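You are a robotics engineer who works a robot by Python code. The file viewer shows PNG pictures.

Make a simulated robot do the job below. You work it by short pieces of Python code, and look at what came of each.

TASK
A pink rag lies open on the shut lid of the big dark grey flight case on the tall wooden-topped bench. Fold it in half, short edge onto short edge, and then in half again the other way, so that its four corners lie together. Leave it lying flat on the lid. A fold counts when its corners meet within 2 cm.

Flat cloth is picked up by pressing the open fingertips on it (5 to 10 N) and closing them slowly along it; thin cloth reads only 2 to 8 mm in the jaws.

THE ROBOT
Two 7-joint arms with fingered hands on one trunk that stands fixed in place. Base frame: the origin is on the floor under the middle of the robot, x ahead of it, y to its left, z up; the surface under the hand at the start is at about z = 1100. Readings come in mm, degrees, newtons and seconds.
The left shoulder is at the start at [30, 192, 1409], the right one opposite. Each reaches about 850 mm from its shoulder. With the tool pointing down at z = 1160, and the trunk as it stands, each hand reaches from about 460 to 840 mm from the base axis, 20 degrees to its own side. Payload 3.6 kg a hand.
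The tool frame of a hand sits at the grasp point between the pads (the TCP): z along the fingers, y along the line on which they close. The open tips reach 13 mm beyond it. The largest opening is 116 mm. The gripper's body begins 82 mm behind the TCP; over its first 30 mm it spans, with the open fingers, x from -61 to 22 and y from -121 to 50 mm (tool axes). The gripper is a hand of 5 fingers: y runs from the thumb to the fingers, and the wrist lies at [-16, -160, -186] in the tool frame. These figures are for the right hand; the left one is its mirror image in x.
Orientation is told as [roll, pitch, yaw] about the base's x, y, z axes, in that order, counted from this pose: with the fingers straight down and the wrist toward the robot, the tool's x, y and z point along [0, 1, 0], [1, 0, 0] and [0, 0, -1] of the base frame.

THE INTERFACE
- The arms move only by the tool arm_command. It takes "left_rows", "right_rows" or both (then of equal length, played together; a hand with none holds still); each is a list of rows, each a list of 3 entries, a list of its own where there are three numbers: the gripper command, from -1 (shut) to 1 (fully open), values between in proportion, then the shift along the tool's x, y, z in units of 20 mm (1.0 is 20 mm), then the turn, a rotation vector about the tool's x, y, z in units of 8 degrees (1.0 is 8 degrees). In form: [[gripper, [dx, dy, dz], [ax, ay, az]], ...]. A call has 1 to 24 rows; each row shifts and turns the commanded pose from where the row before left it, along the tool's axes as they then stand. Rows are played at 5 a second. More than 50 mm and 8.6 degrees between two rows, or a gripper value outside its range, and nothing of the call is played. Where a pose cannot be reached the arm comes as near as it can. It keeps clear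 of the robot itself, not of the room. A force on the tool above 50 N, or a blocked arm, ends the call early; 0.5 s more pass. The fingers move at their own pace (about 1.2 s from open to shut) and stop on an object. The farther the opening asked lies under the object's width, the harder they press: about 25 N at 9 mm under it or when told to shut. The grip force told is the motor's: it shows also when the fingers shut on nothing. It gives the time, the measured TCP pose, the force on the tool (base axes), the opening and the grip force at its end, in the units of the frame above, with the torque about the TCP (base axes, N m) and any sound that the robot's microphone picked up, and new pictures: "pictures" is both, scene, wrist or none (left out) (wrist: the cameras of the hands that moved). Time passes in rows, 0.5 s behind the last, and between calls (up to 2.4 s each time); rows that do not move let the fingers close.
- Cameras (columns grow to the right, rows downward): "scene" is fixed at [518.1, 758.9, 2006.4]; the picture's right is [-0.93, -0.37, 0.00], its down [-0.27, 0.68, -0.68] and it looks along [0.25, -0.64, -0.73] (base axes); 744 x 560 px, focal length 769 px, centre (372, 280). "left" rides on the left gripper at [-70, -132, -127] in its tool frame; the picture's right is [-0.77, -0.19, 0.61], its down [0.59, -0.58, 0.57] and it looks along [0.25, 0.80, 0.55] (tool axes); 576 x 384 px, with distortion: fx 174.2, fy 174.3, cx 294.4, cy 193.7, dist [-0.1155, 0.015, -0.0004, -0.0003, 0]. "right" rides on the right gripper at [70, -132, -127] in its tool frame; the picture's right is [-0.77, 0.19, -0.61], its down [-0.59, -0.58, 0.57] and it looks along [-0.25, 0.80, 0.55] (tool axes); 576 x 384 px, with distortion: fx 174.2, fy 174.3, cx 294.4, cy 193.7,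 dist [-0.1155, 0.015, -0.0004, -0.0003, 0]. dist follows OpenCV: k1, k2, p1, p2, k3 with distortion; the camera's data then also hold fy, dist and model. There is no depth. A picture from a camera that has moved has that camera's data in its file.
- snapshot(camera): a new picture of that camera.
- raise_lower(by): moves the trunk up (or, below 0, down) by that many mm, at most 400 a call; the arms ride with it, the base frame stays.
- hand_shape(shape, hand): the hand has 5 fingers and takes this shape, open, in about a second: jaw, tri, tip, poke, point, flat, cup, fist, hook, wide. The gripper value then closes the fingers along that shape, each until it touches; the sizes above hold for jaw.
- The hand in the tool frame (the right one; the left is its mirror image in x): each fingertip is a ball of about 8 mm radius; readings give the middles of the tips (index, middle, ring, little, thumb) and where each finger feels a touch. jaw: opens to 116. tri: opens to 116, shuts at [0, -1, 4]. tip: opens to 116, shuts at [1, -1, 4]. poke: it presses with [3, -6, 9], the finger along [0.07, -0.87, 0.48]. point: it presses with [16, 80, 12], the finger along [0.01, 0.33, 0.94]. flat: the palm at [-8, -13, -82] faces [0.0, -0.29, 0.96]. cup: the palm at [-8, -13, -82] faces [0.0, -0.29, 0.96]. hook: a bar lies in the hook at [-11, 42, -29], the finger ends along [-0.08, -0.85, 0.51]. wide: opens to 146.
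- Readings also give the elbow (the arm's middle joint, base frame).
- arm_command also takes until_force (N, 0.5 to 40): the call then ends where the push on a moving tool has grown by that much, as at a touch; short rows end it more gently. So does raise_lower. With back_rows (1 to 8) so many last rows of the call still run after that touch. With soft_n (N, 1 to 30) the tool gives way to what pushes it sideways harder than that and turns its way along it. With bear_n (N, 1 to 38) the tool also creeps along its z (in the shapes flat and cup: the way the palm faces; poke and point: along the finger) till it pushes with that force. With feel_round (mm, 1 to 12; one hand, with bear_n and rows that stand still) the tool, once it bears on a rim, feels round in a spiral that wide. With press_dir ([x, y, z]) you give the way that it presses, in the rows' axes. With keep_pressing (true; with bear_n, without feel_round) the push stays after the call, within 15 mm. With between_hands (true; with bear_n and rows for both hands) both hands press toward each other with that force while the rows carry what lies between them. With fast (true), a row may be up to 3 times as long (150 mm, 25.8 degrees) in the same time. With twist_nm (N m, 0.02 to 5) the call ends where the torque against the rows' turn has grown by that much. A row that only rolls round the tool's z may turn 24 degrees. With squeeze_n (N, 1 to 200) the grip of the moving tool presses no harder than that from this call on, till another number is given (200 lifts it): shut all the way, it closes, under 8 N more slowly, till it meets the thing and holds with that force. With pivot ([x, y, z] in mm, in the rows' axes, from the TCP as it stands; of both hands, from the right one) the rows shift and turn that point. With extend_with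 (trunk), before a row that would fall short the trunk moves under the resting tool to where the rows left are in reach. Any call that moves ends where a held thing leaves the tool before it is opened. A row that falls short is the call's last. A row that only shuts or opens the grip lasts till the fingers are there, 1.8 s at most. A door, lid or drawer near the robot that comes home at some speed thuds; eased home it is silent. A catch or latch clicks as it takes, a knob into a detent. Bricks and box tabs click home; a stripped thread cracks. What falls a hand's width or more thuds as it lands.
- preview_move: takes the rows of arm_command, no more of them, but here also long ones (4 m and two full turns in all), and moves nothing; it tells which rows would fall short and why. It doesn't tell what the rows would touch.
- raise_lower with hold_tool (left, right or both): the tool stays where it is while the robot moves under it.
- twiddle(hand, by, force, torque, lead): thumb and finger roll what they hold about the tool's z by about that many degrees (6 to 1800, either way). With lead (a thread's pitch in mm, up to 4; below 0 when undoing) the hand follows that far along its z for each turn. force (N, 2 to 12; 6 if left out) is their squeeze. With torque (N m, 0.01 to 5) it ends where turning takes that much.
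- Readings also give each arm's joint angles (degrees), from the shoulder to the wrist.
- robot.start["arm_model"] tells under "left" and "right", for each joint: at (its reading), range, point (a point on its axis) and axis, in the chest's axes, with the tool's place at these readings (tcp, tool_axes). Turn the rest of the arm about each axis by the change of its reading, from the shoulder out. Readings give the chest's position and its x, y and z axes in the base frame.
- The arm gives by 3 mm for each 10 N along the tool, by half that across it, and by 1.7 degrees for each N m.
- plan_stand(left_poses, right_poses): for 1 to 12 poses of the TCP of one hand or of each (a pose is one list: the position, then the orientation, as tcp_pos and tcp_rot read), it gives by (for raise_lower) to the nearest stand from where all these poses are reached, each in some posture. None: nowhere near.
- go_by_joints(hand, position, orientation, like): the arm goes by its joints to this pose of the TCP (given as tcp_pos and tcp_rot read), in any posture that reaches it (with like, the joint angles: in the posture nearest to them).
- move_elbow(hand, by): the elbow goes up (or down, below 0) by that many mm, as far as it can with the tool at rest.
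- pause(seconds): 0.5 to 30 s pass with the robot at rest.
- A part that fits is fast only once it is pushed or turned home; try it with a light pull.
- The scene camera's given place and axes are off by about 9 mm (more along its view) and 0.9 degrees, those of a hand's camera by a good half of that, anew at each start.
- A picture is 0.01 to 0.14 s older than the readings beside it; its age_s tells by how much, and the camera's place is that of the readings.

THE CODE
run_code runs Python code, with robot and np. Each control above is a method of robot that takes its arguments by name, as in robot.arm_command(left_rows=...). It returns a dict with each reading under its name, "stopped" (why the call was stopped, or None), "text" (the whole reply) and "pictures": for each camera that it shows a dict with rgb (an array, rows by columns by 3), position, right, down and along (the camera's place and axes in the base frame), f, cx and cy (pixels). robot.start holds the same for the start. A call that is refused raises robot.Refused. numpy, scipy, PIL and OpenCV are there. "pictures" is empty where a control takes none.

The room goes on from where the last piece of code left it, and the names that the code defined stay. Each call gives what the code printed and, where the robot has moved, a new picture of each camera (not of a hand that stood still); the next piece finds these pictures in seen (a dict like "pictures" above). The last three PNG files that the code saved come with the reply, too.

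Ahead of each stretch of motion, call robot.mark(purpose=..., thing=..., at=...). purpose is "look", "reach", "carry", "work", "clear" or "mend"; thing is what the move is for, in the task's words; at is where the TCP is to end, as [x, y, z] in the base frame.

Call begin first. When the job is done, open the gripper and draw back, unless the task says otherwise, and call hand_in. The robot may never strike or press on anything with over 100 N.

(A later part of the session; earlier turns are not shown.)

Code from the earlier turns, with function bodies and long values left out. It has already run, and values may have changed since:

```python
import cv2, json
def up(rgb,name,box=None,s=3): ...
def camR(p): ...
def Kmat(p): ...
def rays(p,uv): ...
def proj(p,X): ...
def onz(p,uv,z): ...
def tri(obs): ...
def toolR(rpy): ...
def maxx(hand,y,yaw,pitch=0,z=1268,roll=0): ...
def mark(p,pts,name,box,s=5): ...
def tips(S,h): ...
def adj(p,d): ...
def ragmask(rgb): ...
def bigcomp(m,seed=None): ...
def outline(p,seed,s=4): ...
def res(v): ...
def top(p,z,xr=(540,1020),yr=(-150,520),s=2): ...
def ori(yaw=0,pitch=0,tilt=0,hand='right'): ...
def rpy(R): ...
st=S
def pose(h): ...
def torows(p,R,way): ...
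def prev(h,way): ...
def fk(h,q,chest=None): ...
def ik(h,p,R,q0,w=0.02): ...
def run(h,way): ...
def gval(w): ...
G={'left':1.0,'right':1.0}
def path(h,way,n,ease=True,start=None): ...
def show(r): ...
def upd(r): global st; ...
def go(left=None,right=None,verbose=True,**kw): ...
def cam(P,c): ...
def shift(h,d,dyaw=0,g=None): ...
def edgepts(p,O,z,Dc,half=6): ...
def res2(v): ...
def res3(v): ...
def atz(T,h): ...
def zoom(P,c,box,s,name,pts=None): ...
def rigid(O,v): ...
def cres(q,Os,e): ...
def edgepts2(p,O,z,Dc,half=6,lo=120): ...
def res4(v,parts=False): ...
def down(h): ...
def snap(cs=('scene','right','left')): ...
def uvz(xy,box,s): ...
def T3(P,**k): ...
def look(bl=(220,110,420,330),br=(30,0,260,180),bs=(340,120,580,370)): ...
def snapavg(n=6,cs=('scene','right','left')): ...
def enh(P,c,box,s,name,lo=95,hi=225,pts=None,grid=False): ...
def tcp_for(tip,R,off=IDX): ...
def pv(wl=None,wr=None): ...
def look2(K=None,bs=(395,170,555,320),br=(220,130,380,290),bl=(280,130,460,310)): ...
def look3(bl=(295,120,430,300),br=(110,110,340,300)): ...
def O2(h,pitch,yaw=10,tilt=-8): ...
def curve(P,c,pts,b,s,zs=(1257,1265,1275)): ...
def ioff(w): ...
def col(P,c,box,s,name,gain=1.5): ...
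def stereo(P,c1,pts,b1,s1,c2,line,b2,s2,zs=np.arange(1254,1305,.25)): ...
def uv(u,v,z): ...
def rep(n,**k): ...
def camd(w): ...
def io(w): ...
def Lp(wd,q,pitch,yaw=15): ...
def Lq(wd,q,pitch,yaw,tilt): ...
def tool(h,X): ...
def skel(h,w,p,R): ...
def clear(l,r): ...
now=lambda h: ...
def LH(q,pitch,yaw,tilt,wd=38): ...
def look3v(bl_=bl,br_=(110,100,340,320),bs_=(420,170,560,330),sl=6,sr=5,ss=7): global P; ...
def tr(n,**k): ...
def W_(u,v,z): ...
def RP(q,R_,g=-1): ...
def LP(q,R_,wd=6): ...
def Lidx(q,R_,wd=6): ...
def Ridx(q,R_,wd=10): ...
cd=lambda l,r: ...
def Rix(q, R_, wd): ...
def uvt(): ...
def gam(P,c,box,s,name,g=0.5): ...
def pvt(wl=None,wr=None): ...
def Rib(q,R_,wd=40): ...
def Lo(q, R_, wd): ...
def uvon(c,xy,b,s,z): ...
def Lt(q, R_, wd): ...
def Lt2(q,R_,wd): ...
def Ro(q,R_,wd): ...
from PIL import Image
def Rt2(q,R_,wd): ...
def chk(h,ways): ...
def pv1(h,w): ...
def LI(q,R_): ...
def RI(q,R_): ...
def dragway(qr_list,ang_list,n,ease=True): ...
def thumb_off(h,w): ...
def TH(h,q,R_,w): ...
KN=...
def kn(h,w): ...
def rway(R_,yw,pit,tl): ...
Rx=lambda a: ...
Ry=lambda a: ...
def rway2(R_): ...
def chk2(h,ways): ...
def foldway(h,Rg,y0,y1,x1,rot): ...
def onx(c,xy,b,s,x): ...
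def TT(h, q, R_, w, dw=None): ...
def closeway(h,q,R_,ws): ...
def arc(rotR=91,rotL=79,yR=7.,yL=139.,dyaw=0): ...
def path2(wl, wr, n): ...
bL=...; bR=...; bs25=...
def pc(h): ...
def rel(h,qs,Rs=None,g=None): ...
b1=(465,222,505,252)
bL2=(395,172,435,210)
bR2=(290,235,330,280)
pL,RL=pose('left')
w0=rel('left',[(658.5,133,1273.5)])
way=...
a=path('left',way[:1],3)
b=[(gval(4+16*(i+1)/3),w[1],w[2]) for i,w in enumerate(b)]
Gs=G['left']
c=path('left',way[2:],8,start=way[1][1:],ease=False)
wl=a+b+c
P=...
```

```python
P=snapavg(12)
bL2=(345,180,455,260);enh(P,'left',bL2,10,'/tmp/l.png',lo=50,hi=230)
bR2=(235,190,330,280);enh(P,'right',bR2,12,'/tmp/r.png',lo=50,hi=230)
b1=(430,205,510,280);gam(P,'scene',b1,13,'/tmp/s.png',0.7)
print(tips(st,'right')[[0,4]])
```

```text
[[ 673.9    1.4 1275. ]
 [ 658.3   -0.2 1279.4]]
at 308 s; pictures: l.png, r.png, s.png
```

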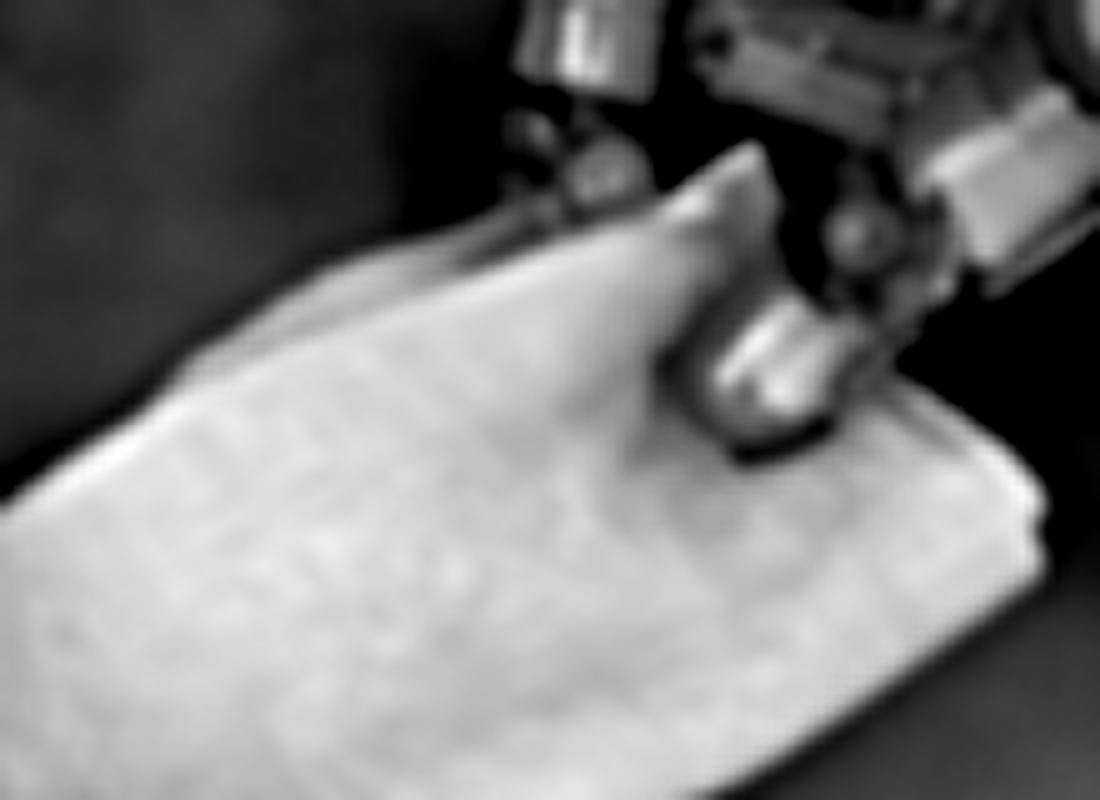

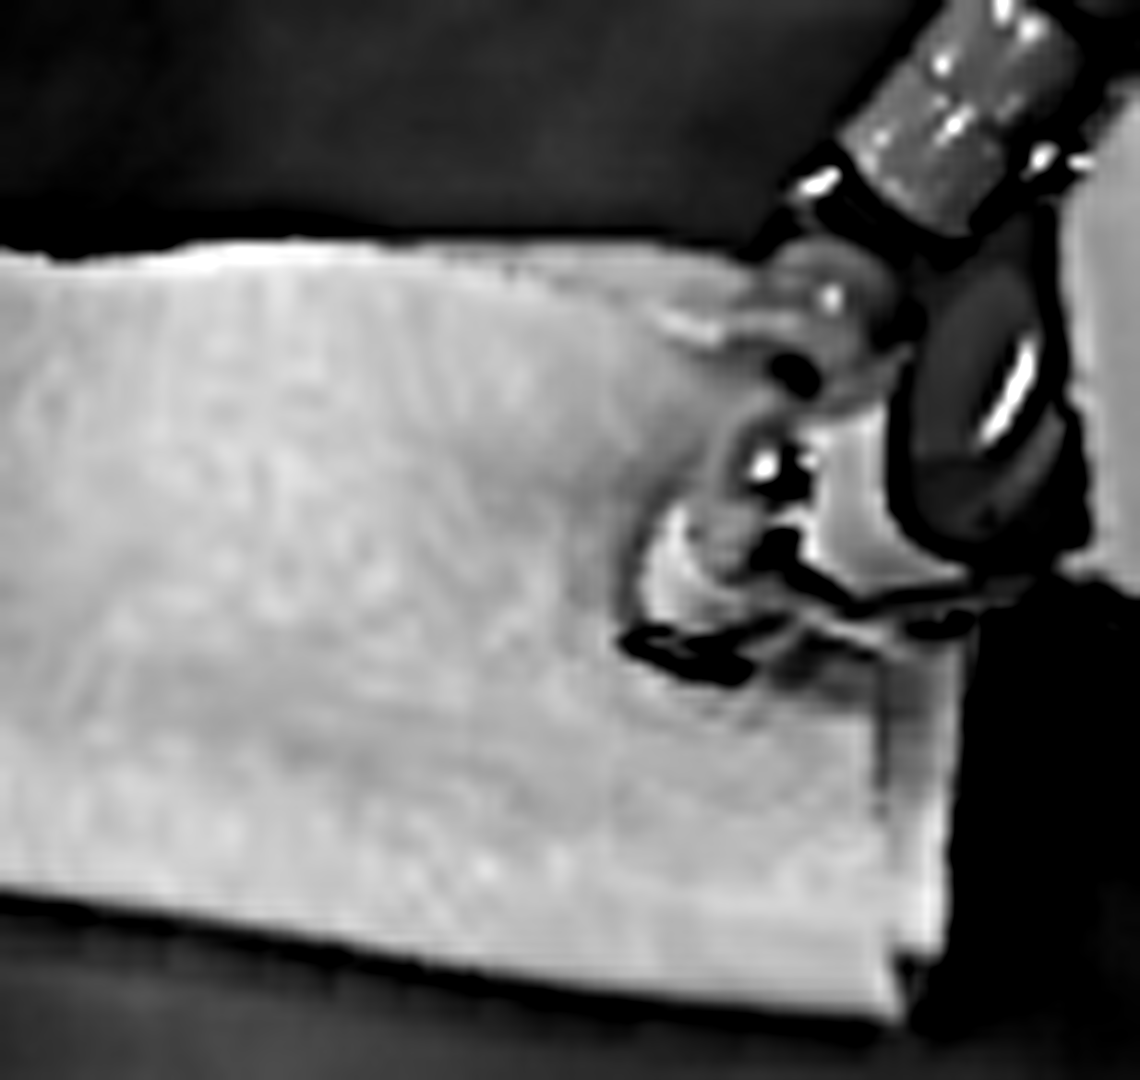

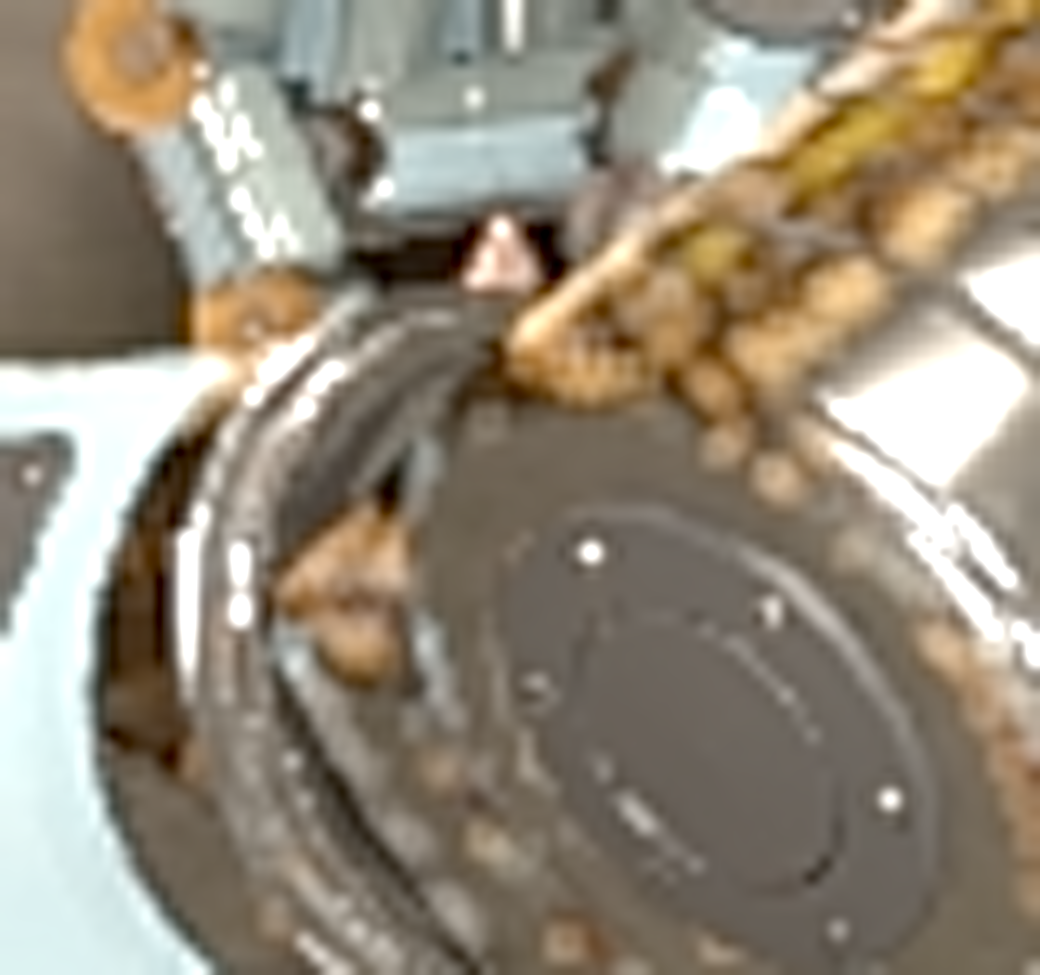

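```python
print('top edge')
X=stereo(P,'left',[(10,505),(100,437),(200,388),(300,345),(400,303),(500,262),(600,225),(665,198)],bL2,10,'right',[(0,252),(80,260),(200,244),(300,238),(400,246),(500,268),(600,298),(660,312),(720,325),(790,312)],bR2,12)
print('lying edge')
for z in [1259,1263]:
    print(onz(cam(P,'left'),[uvz(q,bL2,10) for q in [(170,378),(250,315),(330,265),(430,235),(505,203),(545,192)]],z))
    print(onz(cam(P,'right'),[uvz(q,bR2,12) for q in [(420,243),(520,242),(620,241),(700,252),(750,260)]],z))
tr('I',left=((755,143),bL2,10),scene=((500,213),b1,13))
tr('outer crease end',left=((1045,570),bL2,10),right=((903,1022),bR2,12))
tr('inner crease end',left=((1045,495),bL2,10),right=((942,950),bR2,12))
print('crease');print(onz(cam(P,'right'),[uvz(q,bR,5) for q in [(255,655),(400,700),(600,733),(750,760),(905,775)]],1262))
print('left far corner');print(onz(cam(P,'right'),[uvz(q,bR,5) for q in [(365,410),(450,435),(550,459)]],1266))
```

```text
top edge
(10, 505) [ 688.7   76.8 1267. ] 0.05
(100, 437) [ 691.5   62.9 1267.8] 0.03
(200, 388) [ 689.    50.7 1273.5] 0.05
(300, 345) [ 686.8   38.6 1277. ] 0.01
(400, 303) [ 696.7   14.4 1254. ] 0.68
(500, 262) [ 689.8    6.4 1266.8] 0.02
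(600, 225) [ 681.8    1.3 1281.2] 0.04
(665, 198) [ 677.3   -1.9 1289.8] 0.13
lying edge
[[ 698.9   48.3 1259. ]
 [ 702.1   34.3 1259. ]
 [ 703.7   21.1 1259. ]
 [ 701.3    7.2 1259. ]
 [ 700.7   -4.2 1259. ]
 [ 699.5   -9.7 1259. ]]
[[ 698.7   48.9 1259. ]
 [ 700.2   37.5 1259. ]
 [ 701.7   26.3 1259. ]
 [ 701.4   17.2 1259. ]
 [ 701.    11.5 1259. ]]
[[ 696.9   49.6 1263. ]
 [ 700.1   35.9 1263. ]
 [ 701.7   22.9 1263. ]
 [ 699.3    9.3 1263. ]
 [ 698.7   -1.9 1263. ]
 [ 697.6   -7.3 1263. ]]
[[ 696.2   46.9 1263. ]
 [ 697.7   35.8 1263. ]
 [ 699.2   24.8 1263. ]
 [ 698.9   15.9 1263. ]
 [ 698.5   10.4 1263. ]]
I [ 675.3  -10.6 1296. ] 0.2 u,v 648.1 189.7
outer crease end [ 626.6  -19.1 1267. ] 1.1 u,v 604.1 167.2
inner crease end [ 632.   -21.9 1272.2] 1.6 u,v 610.0 166.2
crease
[[ 620.6  147.6 1262. ]
 [ 619.4   99.5 1262. ]
 [ 622.9   47.3 1262. ]
 [ 624.    12.8 1262. ]
 [ 627.   -19.1 1262. ]]
left far corner
[[ 695.2  155.  1266. ]
 [ 690.4  120.9 1266. ]
 [ 686.8   86.4 1266. ]]
at 308 s; pictures: none, as the robot has not moved
```

```python
print(KN)
rnow=(G['right'],)+pose('right')
rend=(gval(22),pose('right')[0]+[35,-7,-3],Ry(-8)@pose('right')[1])
for yaw in [5,15,25]:
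  for tilt in [-12,-20,-28]:
    for pit in [-15]:
        Rp=O2('left',pit,yaw,tilt);w=Lo((691,24,1266),Rp,54)
        Q=(w[2]@(KN*[-1,1,1]).T).T+w[1];th=w[1]+w[2]@[-1,-35,3.6]
        print(yaw,tilt,pit,'cd',cd(w,rnow),cd(w,rend),clear(w,rnow),clear(w,rend),'thumb',th,'kn',Q[Q[:,2].argmin()],chk2('left',path('left',[w],6))[-1],pv1('left',[w])[:40])
```

```text
[[-10. -20. -40.]
 [-10.  -2. -30.]
 [-10.  22. -42.]
 [-25. -27. -50.]
 [-26.  -8. -38.]
 [-28.  16. -48.]
 [-37. -29. -60.]
 [-39. -12. -48.]
 [-44.   8. -55.]
 [-46.  10. -95.]]
5 -12 -15 cd 46 60 (-4, 8, 8) (10, 8, 8) thumb [ 624.5   28.5 1283.8] kn [ 665.7   42.7 1304.8] [ 73.3  27.  -31.4  68.4  48.1 -86.1  40.3   0. ] every row is in reach
5 -20 -15 cd 64 76 (8, 0, 1) (12, 1, 0) thumb [ 624.5   28.5 1284. ] kn [ 665.4   46.8 1302.3] [ 69.9  28.1 -27.7  70.3  50.6 -83.6  43.    0. ] every row is in reach
5 -28 -15 cd 83 95 (8, 0, 0) (13, 0, 3) thumb [ 624.6   28.5 1284.2] kn [ 664.9   50.6 1299.3] [ 66.3  28.8 -23.9  72.1  53.  -80.8  45.5   0. ] every row is in reach
15 -12 -15 cd 68 80 (6, 0, 1) (7, 1, 0) thumb [ 626.3   40.  1283.8] kn [ 669.3   46.8 1304.8] [ 73.6  27.8 -29.8  64.4  54.1 -83.6  27.1   0. ] every row is in reach
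15 -20 -15 cd 85 96 (7, 0, 1) (9, 1, 0) thumb [ 626.3   40.  1284. ] kn [ 669.7   50.9 1302.3] [ 71.   28.4 -26.1  64.2  57.3 -81.9  28.7   0. ] every row is in reach
15 -28 -15 cd 103 114 (7, 0, 1) (11, 1, 0) thumb [ 626.4   40.  1284.2] kn [ 669.9   54.7 1299.3] [ 68.3  28.7 -22.4  64.1  60.5 -80.   30.3   0. ] every row is in reach
25 -12 -15 cd 90 101 (3, 0, 1) (4, 1, 0) thumb [ 630.    51.  1283.8] kn [ 673.6   50.2 1304.8] [ 74.9  27.6 -28.1  57.8  59.9 -82.4  12.6   0. ] every row is in reach
25 -20 -15 cd 105 115 (5, 0, 1) (5, 1, 0) thumb [ 630.1   50.9 1284. ] kn [ 674.7   54.2 1302.3] [ 73.6  27.6 -24.4  55.1  63.5 -81.7  13.2   0. ] every row is in reach
25 -28 -15 cd 123 132 (6, 0, 1) (7, 1, 0) thumb [ 630.1   51.  1284.2] kn [ 675.5   57.9 1299.3] [ 72.1  27.5 -20.8  52.5  66.9 -80.9  13.8   0. ] every row is in reach
at 308 s; pictures: scene
```

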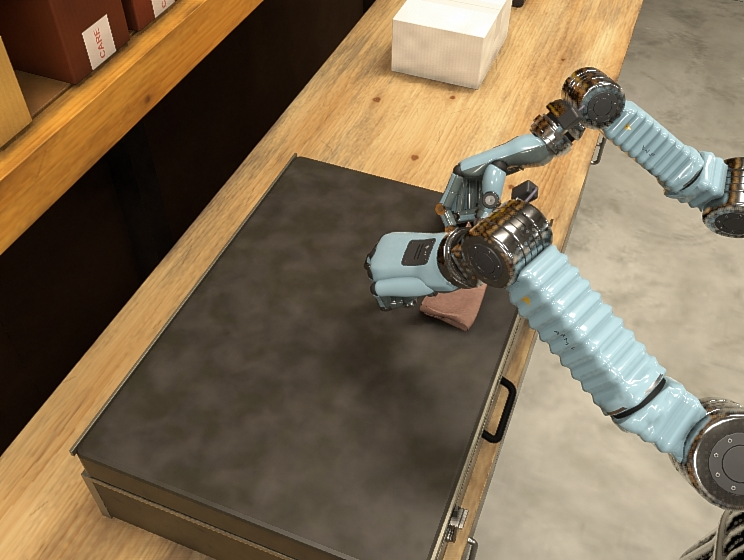

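```python
Rp=O2('left',-15,15,-22)
Rm=O2('left',-14,11,-21)
way=[Lo((718,70,1291),Rm,48),Lo((707,30,1285),Rp,54),Lo((697,26,1275),Rp,54)]
wl=path('left',way,9)
print([clear(w,rnow)[0] for w in wl],[cd(w,rnow) for w in wl])
if pv(wl,None):
    robot.mark(purpose='reach',thing='pink rag (hold its bottom half still)',at=[round(float(v)) for v in wl[-1][1]])
    r=go(left=wl,verbose=False)
    P=snapavg(6)
    bL3=(240,150,420,310);col(P,'left',bL3,6,'/tmp/l.png');bR3=(190,160,340,300);col(P,'right',bR3,7,'/tmp/r.png')
    print(tips(st,'left')[[0,4]],down('left'),st['left_fingertips'])
```

```text
[108, 98, 84, 68, 52, 34, 19, 11, 8] [162, 154, 144, 133, 121, 108, 98, 93, 91]
['every row is in reach']
stopped None; time_s 310.8; left_tcp_pos [668.5, 34.8, 1285.2]; left_tcp_rot [-21.9, 15.2, -14.4]; left_wrist_force [-0.8, 0.3, 0.0]; left_gripper_width 53.5; left_grasp_force 0.1; right_tcp_pos [669.6, -2.7, 1278.6]; right_tcp_rot [44.7, 16.3, 3.9]; right_wrist_force [0.2, -1.0, -0.5]; right_gripper_width 9.0; right_grasp_force 5.5; 
[[ 699.    25.  1271.8]
 [ 634.4   41.7 1290.4]] [0.3599393624223078, 0.2621891786408648, 0.8953772891818574] [[-0.1, 34.4, 4.9], [10.5, -20.8, -41.2], [24.9, -25.8, -51.2], [37.1, -27.9, -60.3], [-0.1, -34.9, 4.5]]
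at 311 s; pictures: scene, left, l.png, r.png
```

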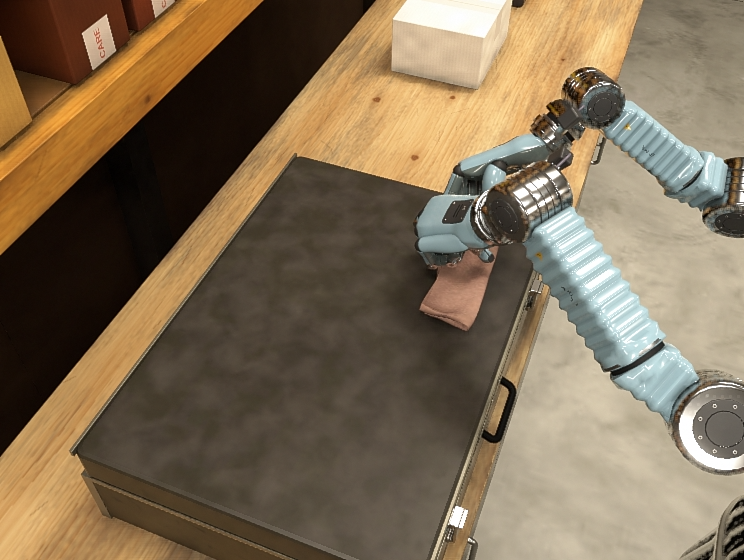

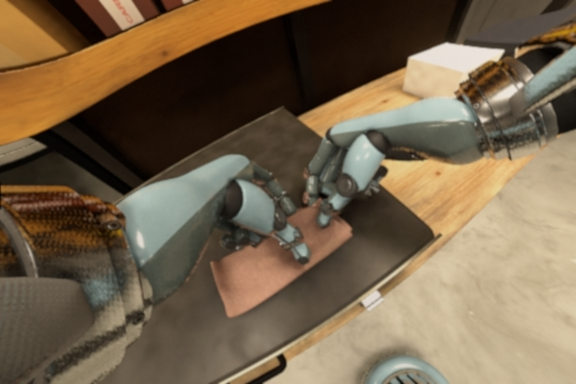

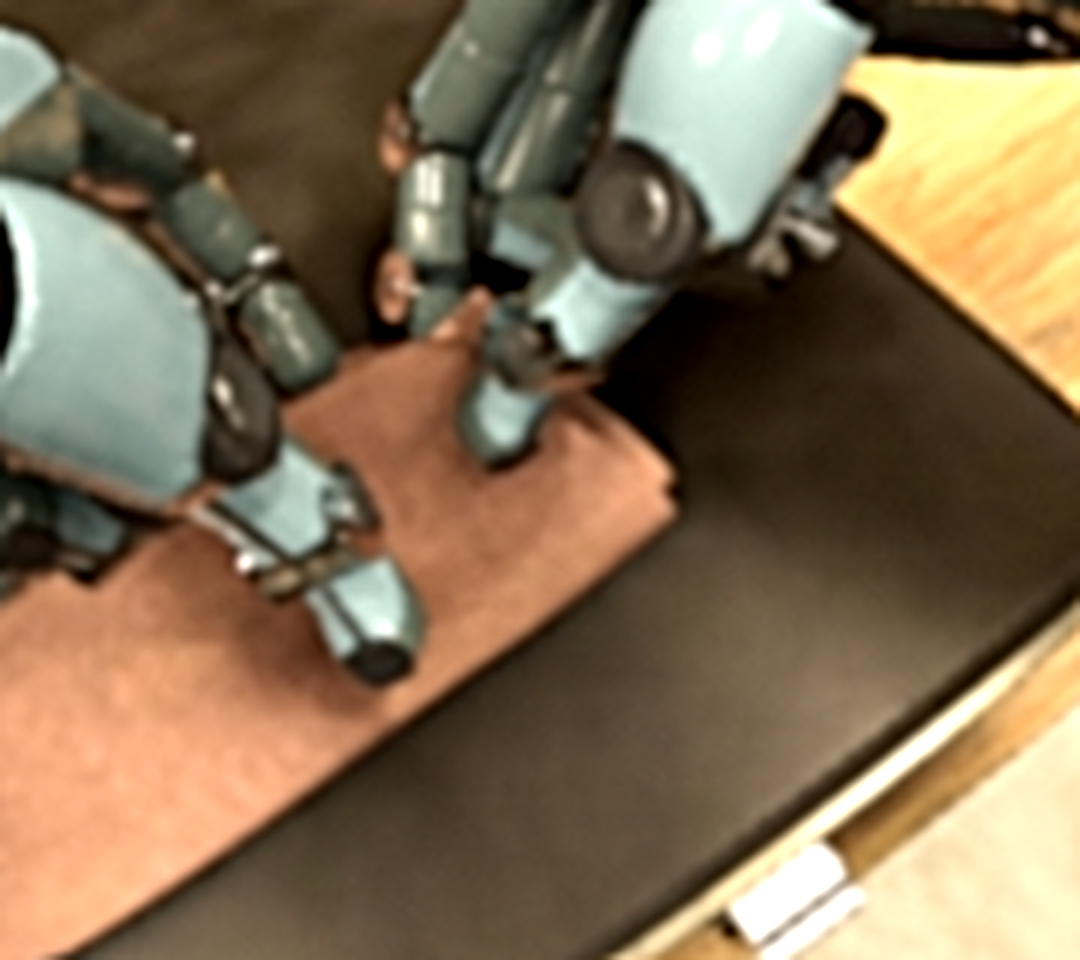

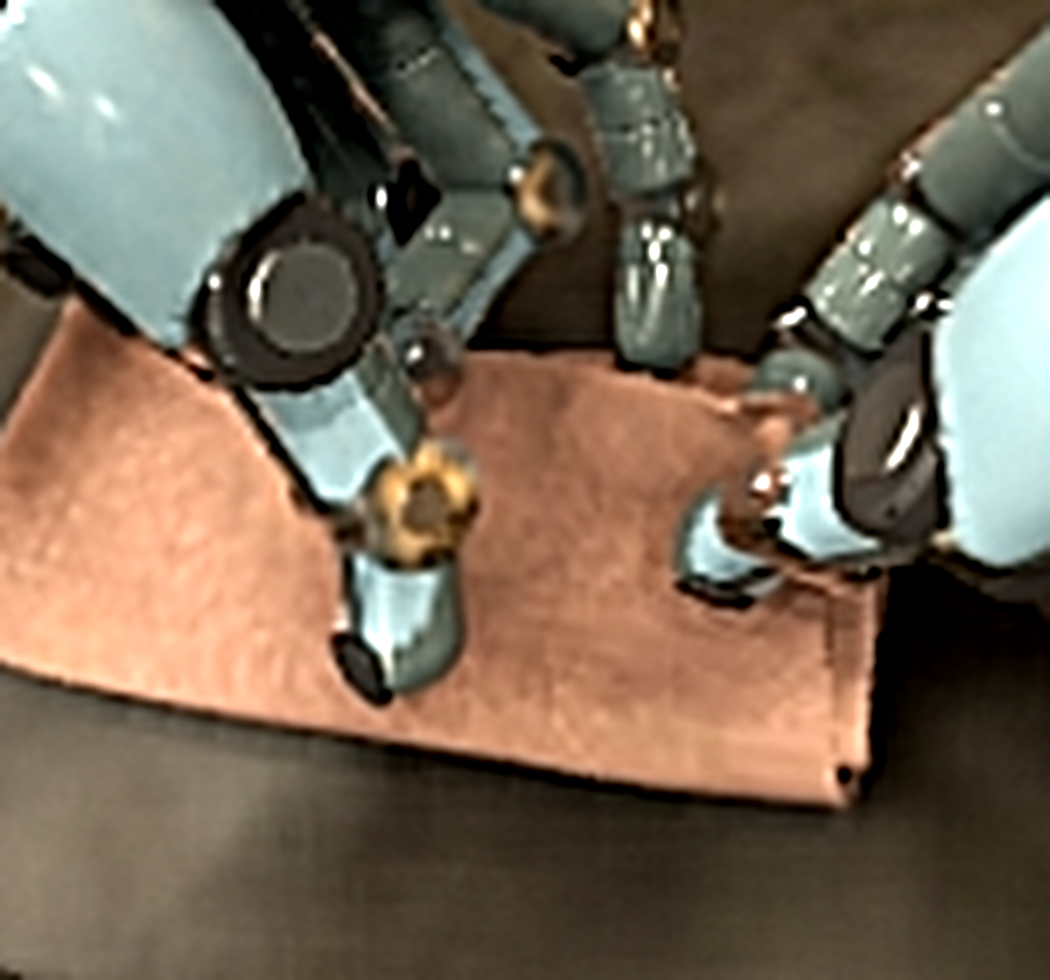

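```python
p,R=pose('left')
w=(G['left'],p+[-6.5,0,0],R)
robot.mark(purpose='work',thing='pink rag (hold its bottom half still)',at=[round(float(v)) for v in w[1]+[0,0,-6]])
r=go(left=[w]*5,verbose=False,bear_n=4,press_dir=down('left'),keep_pressing=True)
P=snapavg(6)
col(P,'left',bL3,6,'/tmp/l.png');col(P,'right',bR3,7,'/tmp/r.png')
print(tips(st,'left')[[0,4]],[l for l in r['text'].split('\n') if 'press' in l or 'touch' in l or 'mean' in l])
```

```text
stopped None; time_s 312.6; left_tcp_pos [662.2, 34.0, 1278.8]; left_tcp_rot [-22.0, 15.1, -14.3]; left_wrist_force [0.3, -0.3, 1.5]; left_gripper_width 53.1; left_grasp_force 0.0; right_tcp_pos [669.4, -2.8, 1278.6]; right_tcp_rot [44.7, 16.3, 3.8]; right_wrist_force [-0.6, 0.0, 0.0]; right_gripper_width 9.0; right_grasp_force 5.7; 
[[ 692.8   24.2 1265.5]
 [ 628.1   40.9 1283.9]] ['left_mean force: [-0.08, 0.32, 0.29]', 'left_still pressing with: 4', 'right_mean force: [-0.07, 0.31, 0.09]']
at 313 s; pictures: scene, left, l.png, r.png
```

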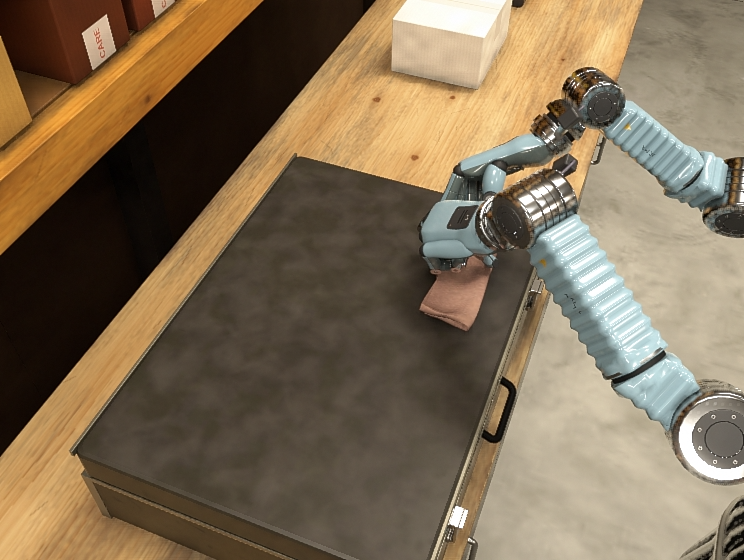

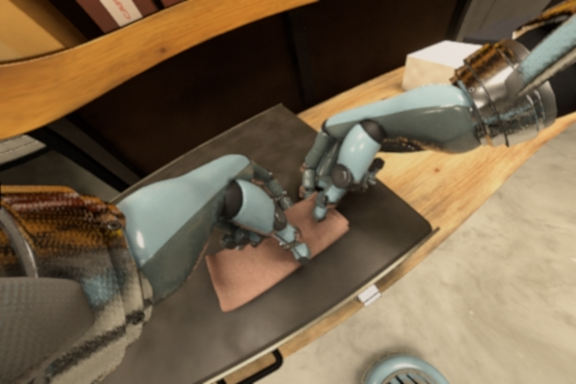

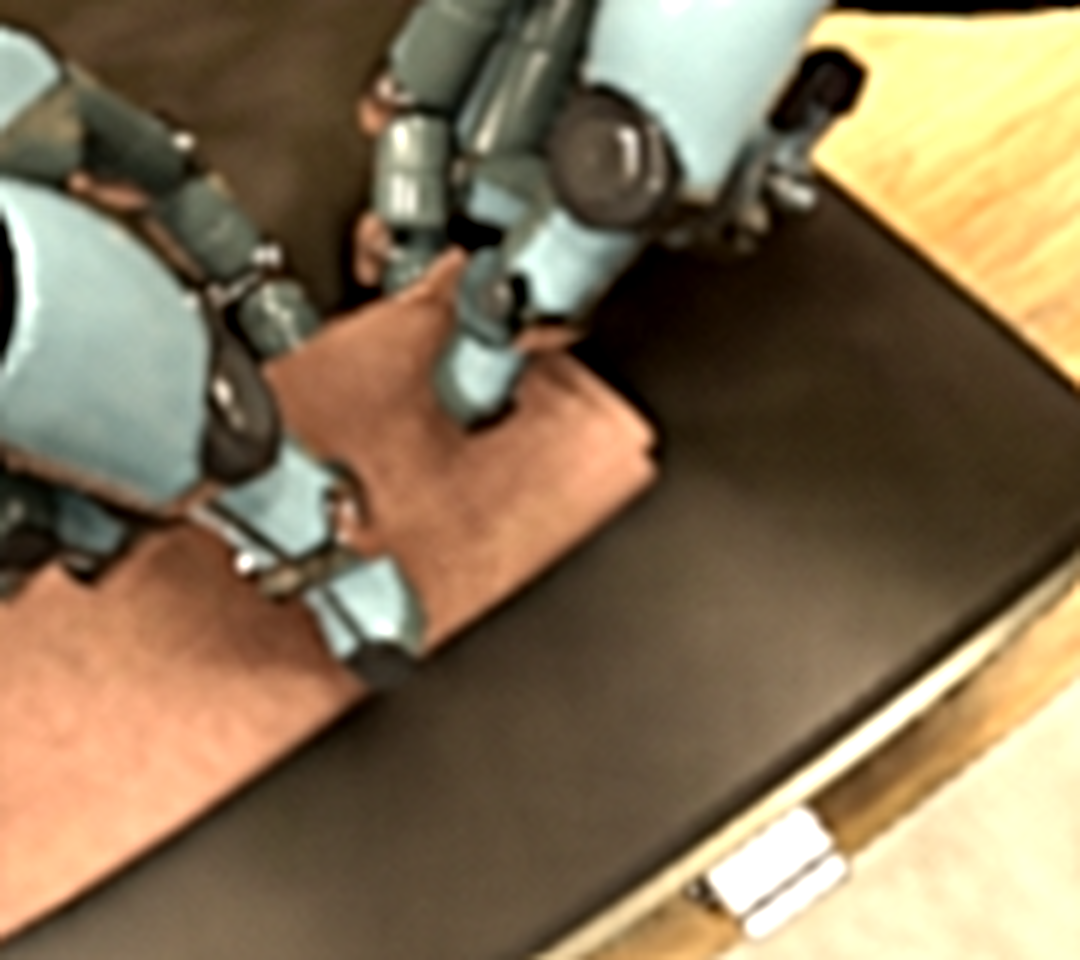

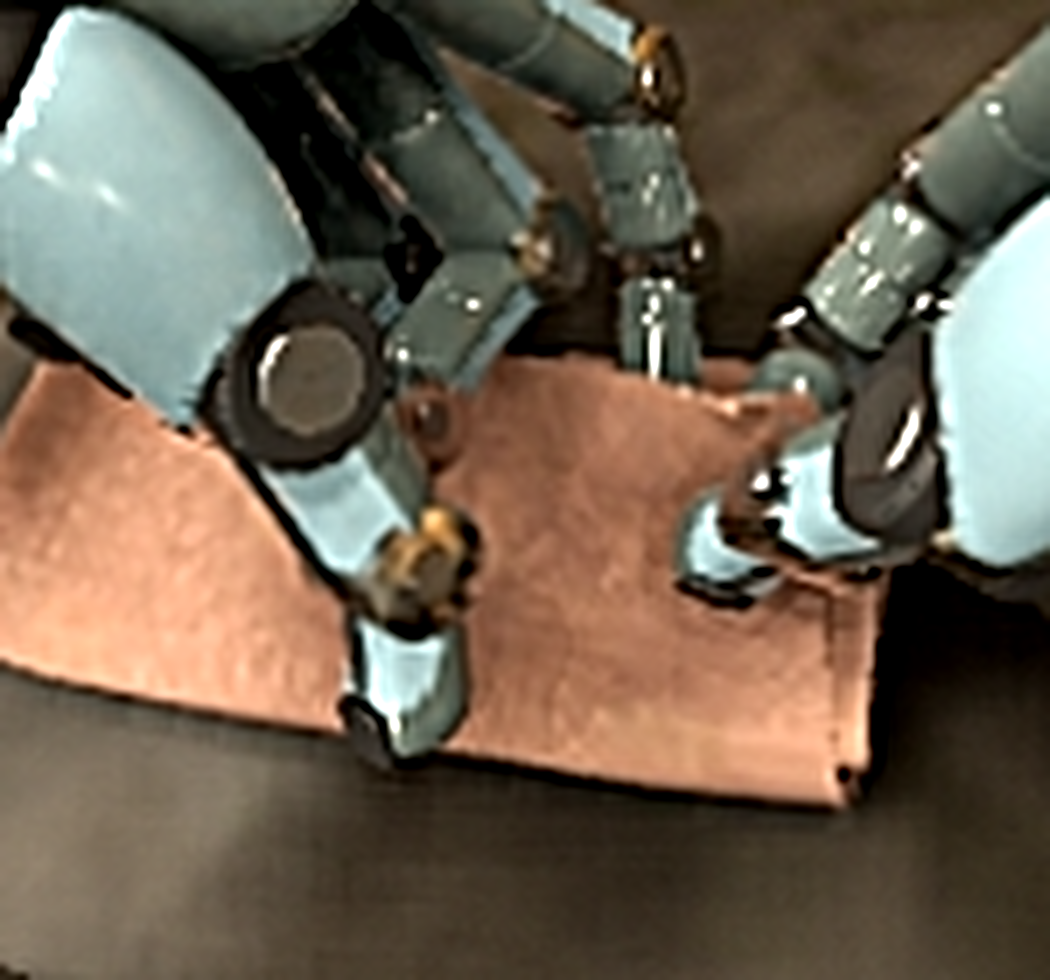

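```python
P=snapavg(12)
bR2=(270,200,330,285);gam(P,'right',bR2,13,'/tmp/r.png',0.6)
bL2=(295,180,360,240);gam(P,'left',bL2,16,'/tmp/l.png',0.6)
def ov(c,b,s,name,pts,g=0.6):
    gam(P,c,b,s,name,g);im=np.array(Image.open(name))
    for i,(u,v) in enumerate(proj(cam(P,c),np.array(pts,float))):
        x,y=int((u+.5-b[0])*s),int((v+.5-b[1])*s);cv2.circle(im,(x,y),3,(0,0,255),-1);cv2.putText(im,str(i),(x+4,y-4),0,.5,(0,0,255))
    Image.fromarray(im).save(name)
pts=[(627,-19,1267),(640,-19,1272),(655,-19,1270),(640,-15,1272),(655,-15,1270),(655,-19,1257),(670,-19,1257),(697,-19,1257),(700,-8,1259),(675.3,-10.6,1296)]
ov('right',bR2,13,'/tmp/r.png',pts);ov('left',bL2,16,'/tmp/l.png',pts)
print(cam(P,'left')['position'])
```

```text
[ 566.    37.7 1458. ]
at 313 s; pictures: r.png, l.png
```

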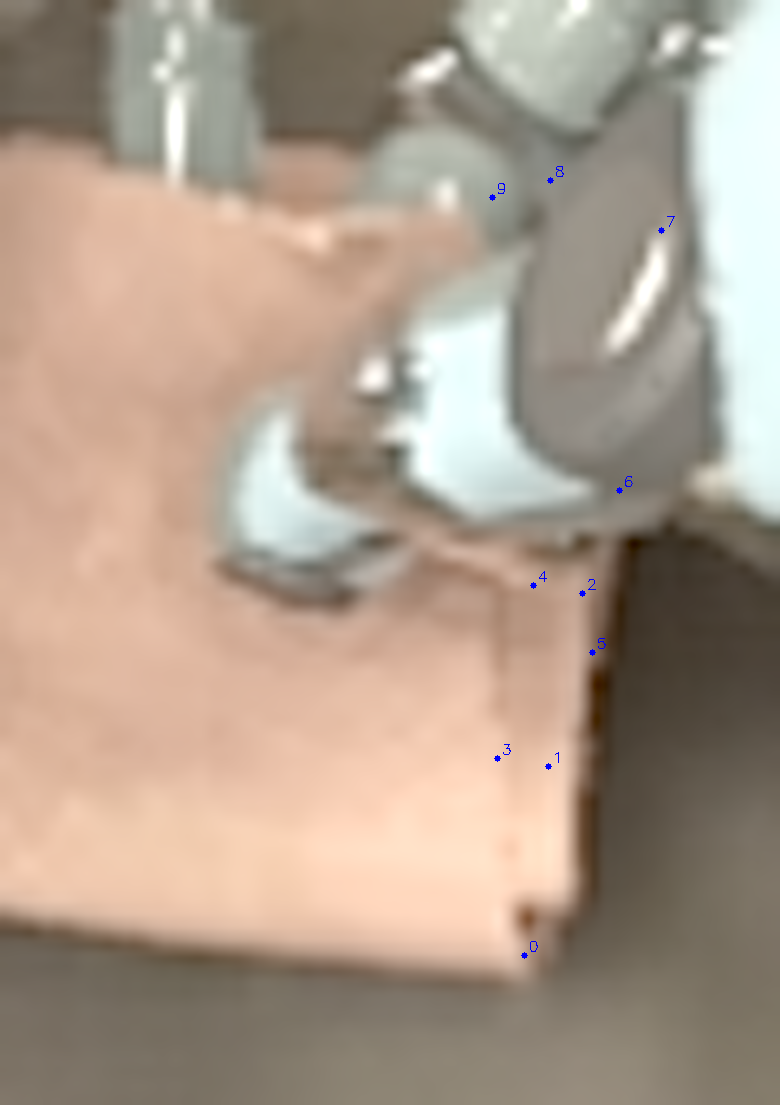

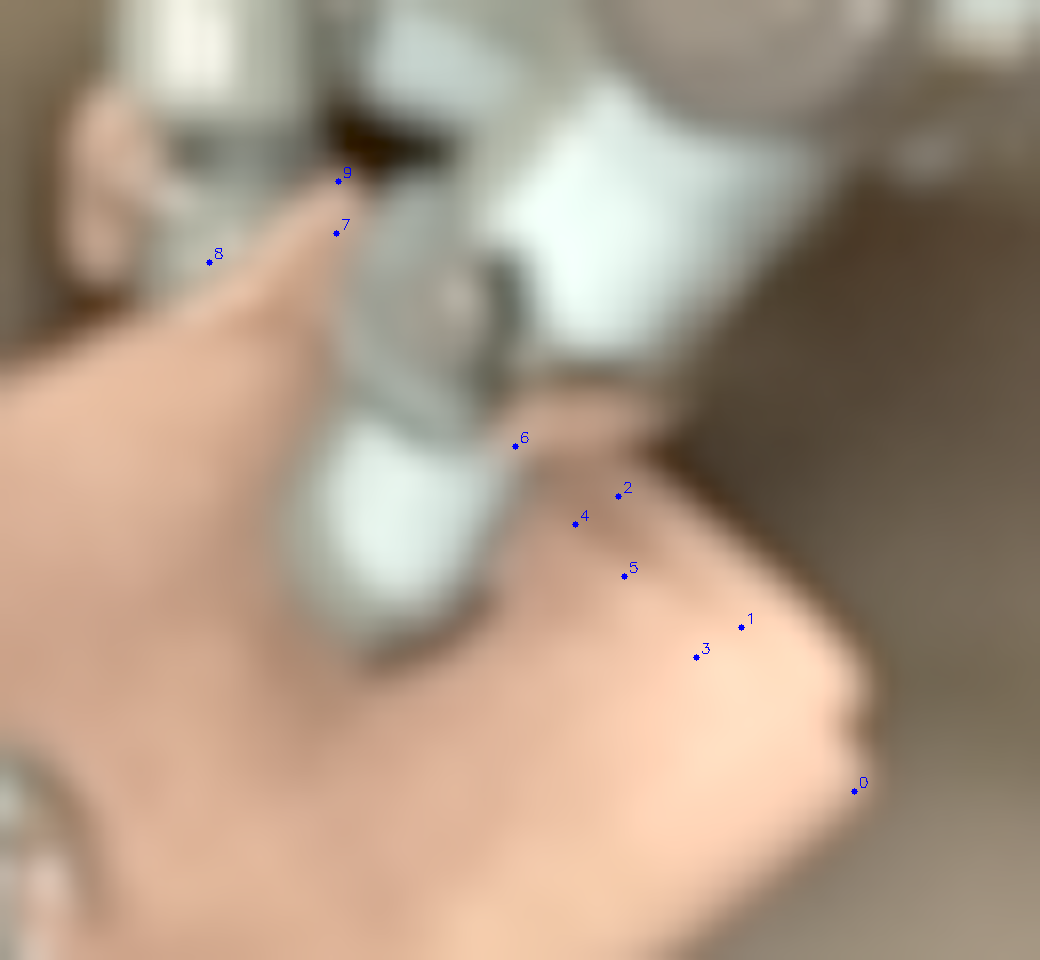

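```python
q=pc('right');print(q)
wr=path('right',rel('right',[q+[8,-7,-2]]),5)
if pv(None,wr):
    robot.mark(purpose='work',thing='pink rag (bring its corners together)',at=[round(float(v)) for v in wr[-1][1]])
    r=go(right=wr,verbose=False)
    P=snapavg(10)
    ov('right',bR2,13,'/tmp/r.png',pts);ov('left',bL2,16,'/tmp/l.png',pts);col(P,'scene',bs25,7,'/tmp/s.png')
    print(pc('right'),tips(st,'left')[[0,4]],[l for l in r['text'].split('\n') if 'press' in l or 'touch' in l or 'mean' in l])
```

```text
[ 666.     0.4 1277.3]
['every row is in reach']
stopped None; time_s 314.4; left_tcp_pos [662.4, 34.1, 1278.4]; left_tcp_rot [-22.1, 14.7, -14.5]; left_wrist_force [-0.8, 0.0, 5.1]; left_gripper_width 53.5; left_grasp_force 0.0; right_tcp_pos [676.1, -10.3, 1276.4]; right_tcp_rot [44.7, 16.3, 3.9]; right_wrist_force [-1.1, 0.4, -0.1]; right_gripper_width 9.0; right_grasp_force 5.2; 
[ 672.7   -7.1 1275.1] [[ 693.    24.2 1265.3]
 [ 628.3   41.1 1283.3]] ['left_still pressing with: 4']
at 315 s; pictures: scene, right, r.png, l.png, s.png
```

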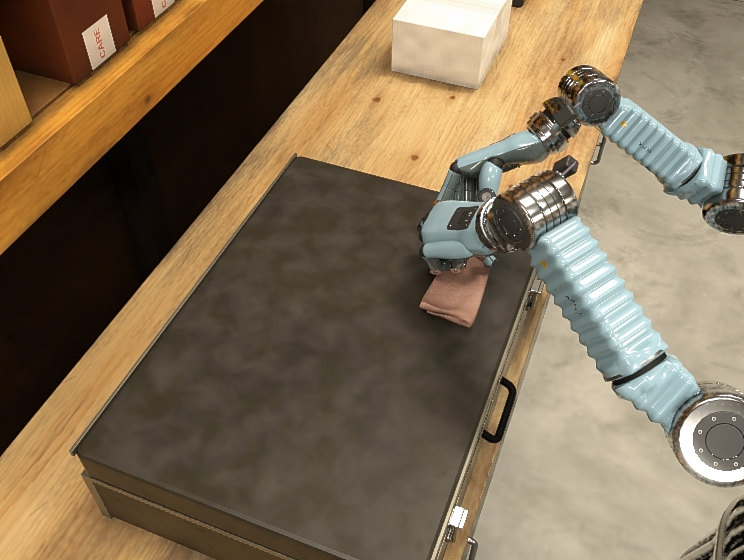

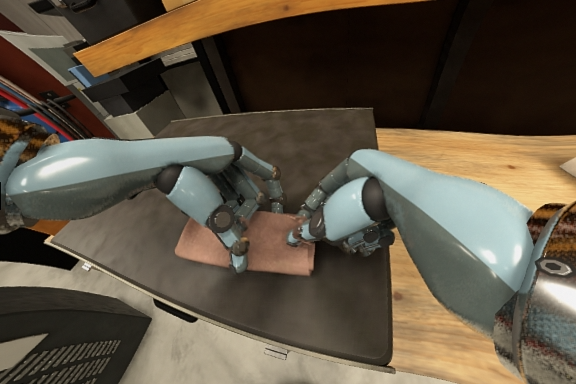

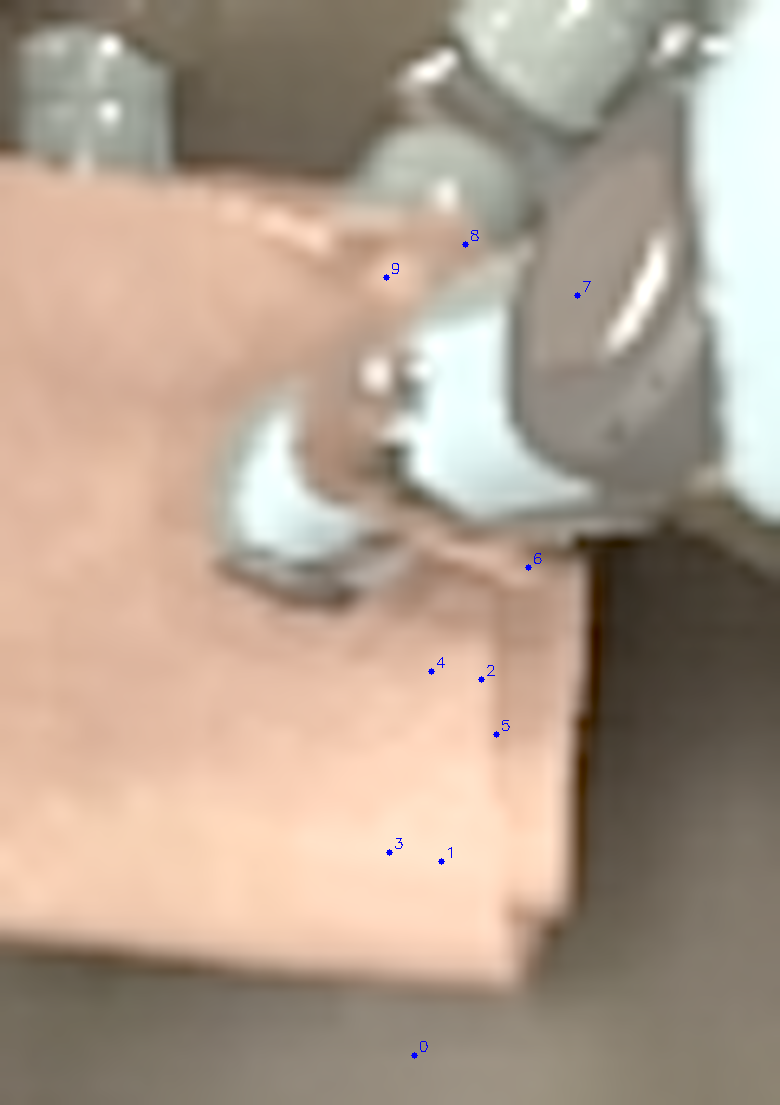

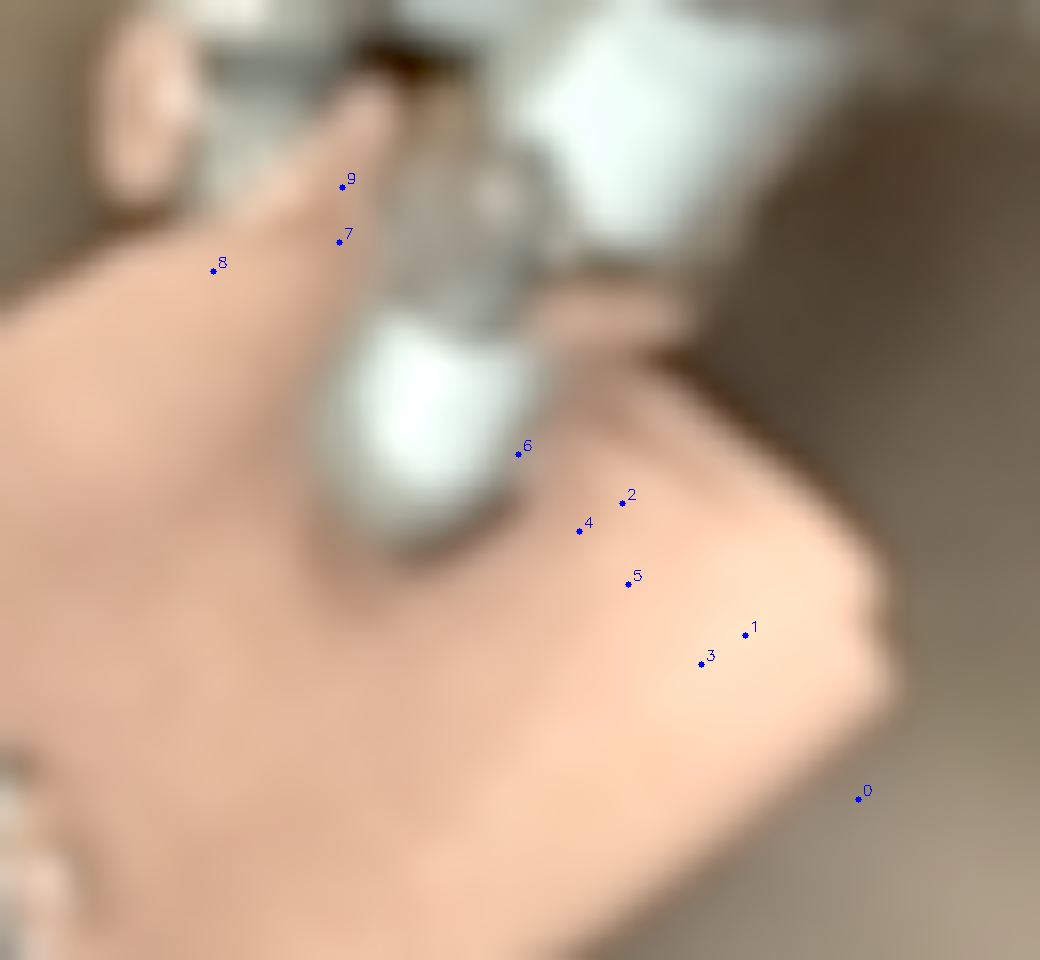

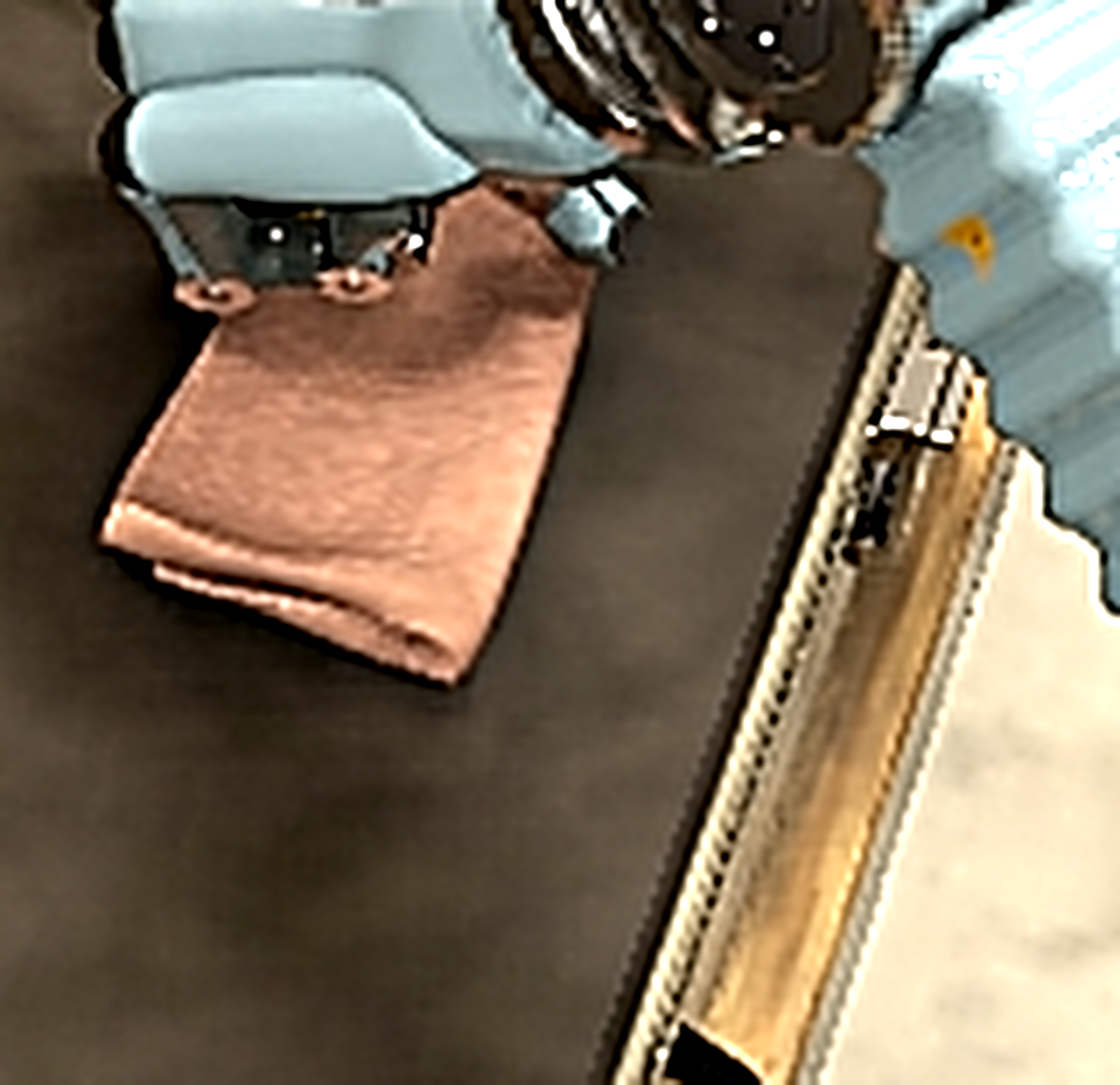

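```python
tr('outer crease end',left=((897,690),bL2,16),right=((520,985),bR2,13))
tr('inner crease end',left=((882,585),bL2,16),right=((572,910),bR2,13))
print('lying far edge',onz(cam(P,'right'),[uvz(q,bR2,13) for q in [(180,172),(270,175),(345,183)]],1260))
print('lying right edge',onz(cam(P,'right'),[uvz(q,bR2,13) for q in [(600,560),(598,690),(590,800)]],1257.5))
print('left end top',onz(cam(P,'scene'),[uvz(q,bs25,7) for q in [(100,540),(115,505),(455,685)]],1266))
print('left end bottom',onz(cam(P,'scene'),[uvz(q,bs25,7) for q in [(152,575),(455,685)]],1259))
bR4=(165,195,330,290);gam(P,'right',bR4,7,'/tmp/r.png',0.7)
bL4=(195,170,365,320);gam(P,'left',bL4,7,'/tmp/l.png',0.7)
bs4=(412,280,492,335);gam(P,'scene',bs4,14,'/tmp/s.png',0.7)
```

```text
outer crease end [ 632.5  -26.  1268.1] 0.8 u,v 611.7 162.3
inner crease end [ 637.9  -29.2 1272. ] 0.4 u,v 617.8 160.9
lying far edge [[ 703.8   21.2 1260. ]
 [ 704.6   12.2 1260. ]
 [ 704.6    4.6 1260. ]]
lying right edge [[ 671.4  -25.1 1257.5]
 [ 660.   -26.7 1257.5]
 [ 650.7  -27.5 1257.5]]
left end top [[ 693.5  140.6 1266. ]
 [ 693.8  131.3 1266. ]
 [ 621.6  149.4 1266. ]]
left end bottom [[ 683.2  139.3 1259. ]
 [ 622.7  143.6 1259. ]]
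at 315 s; pictures: r.png, l.png, s.png
```

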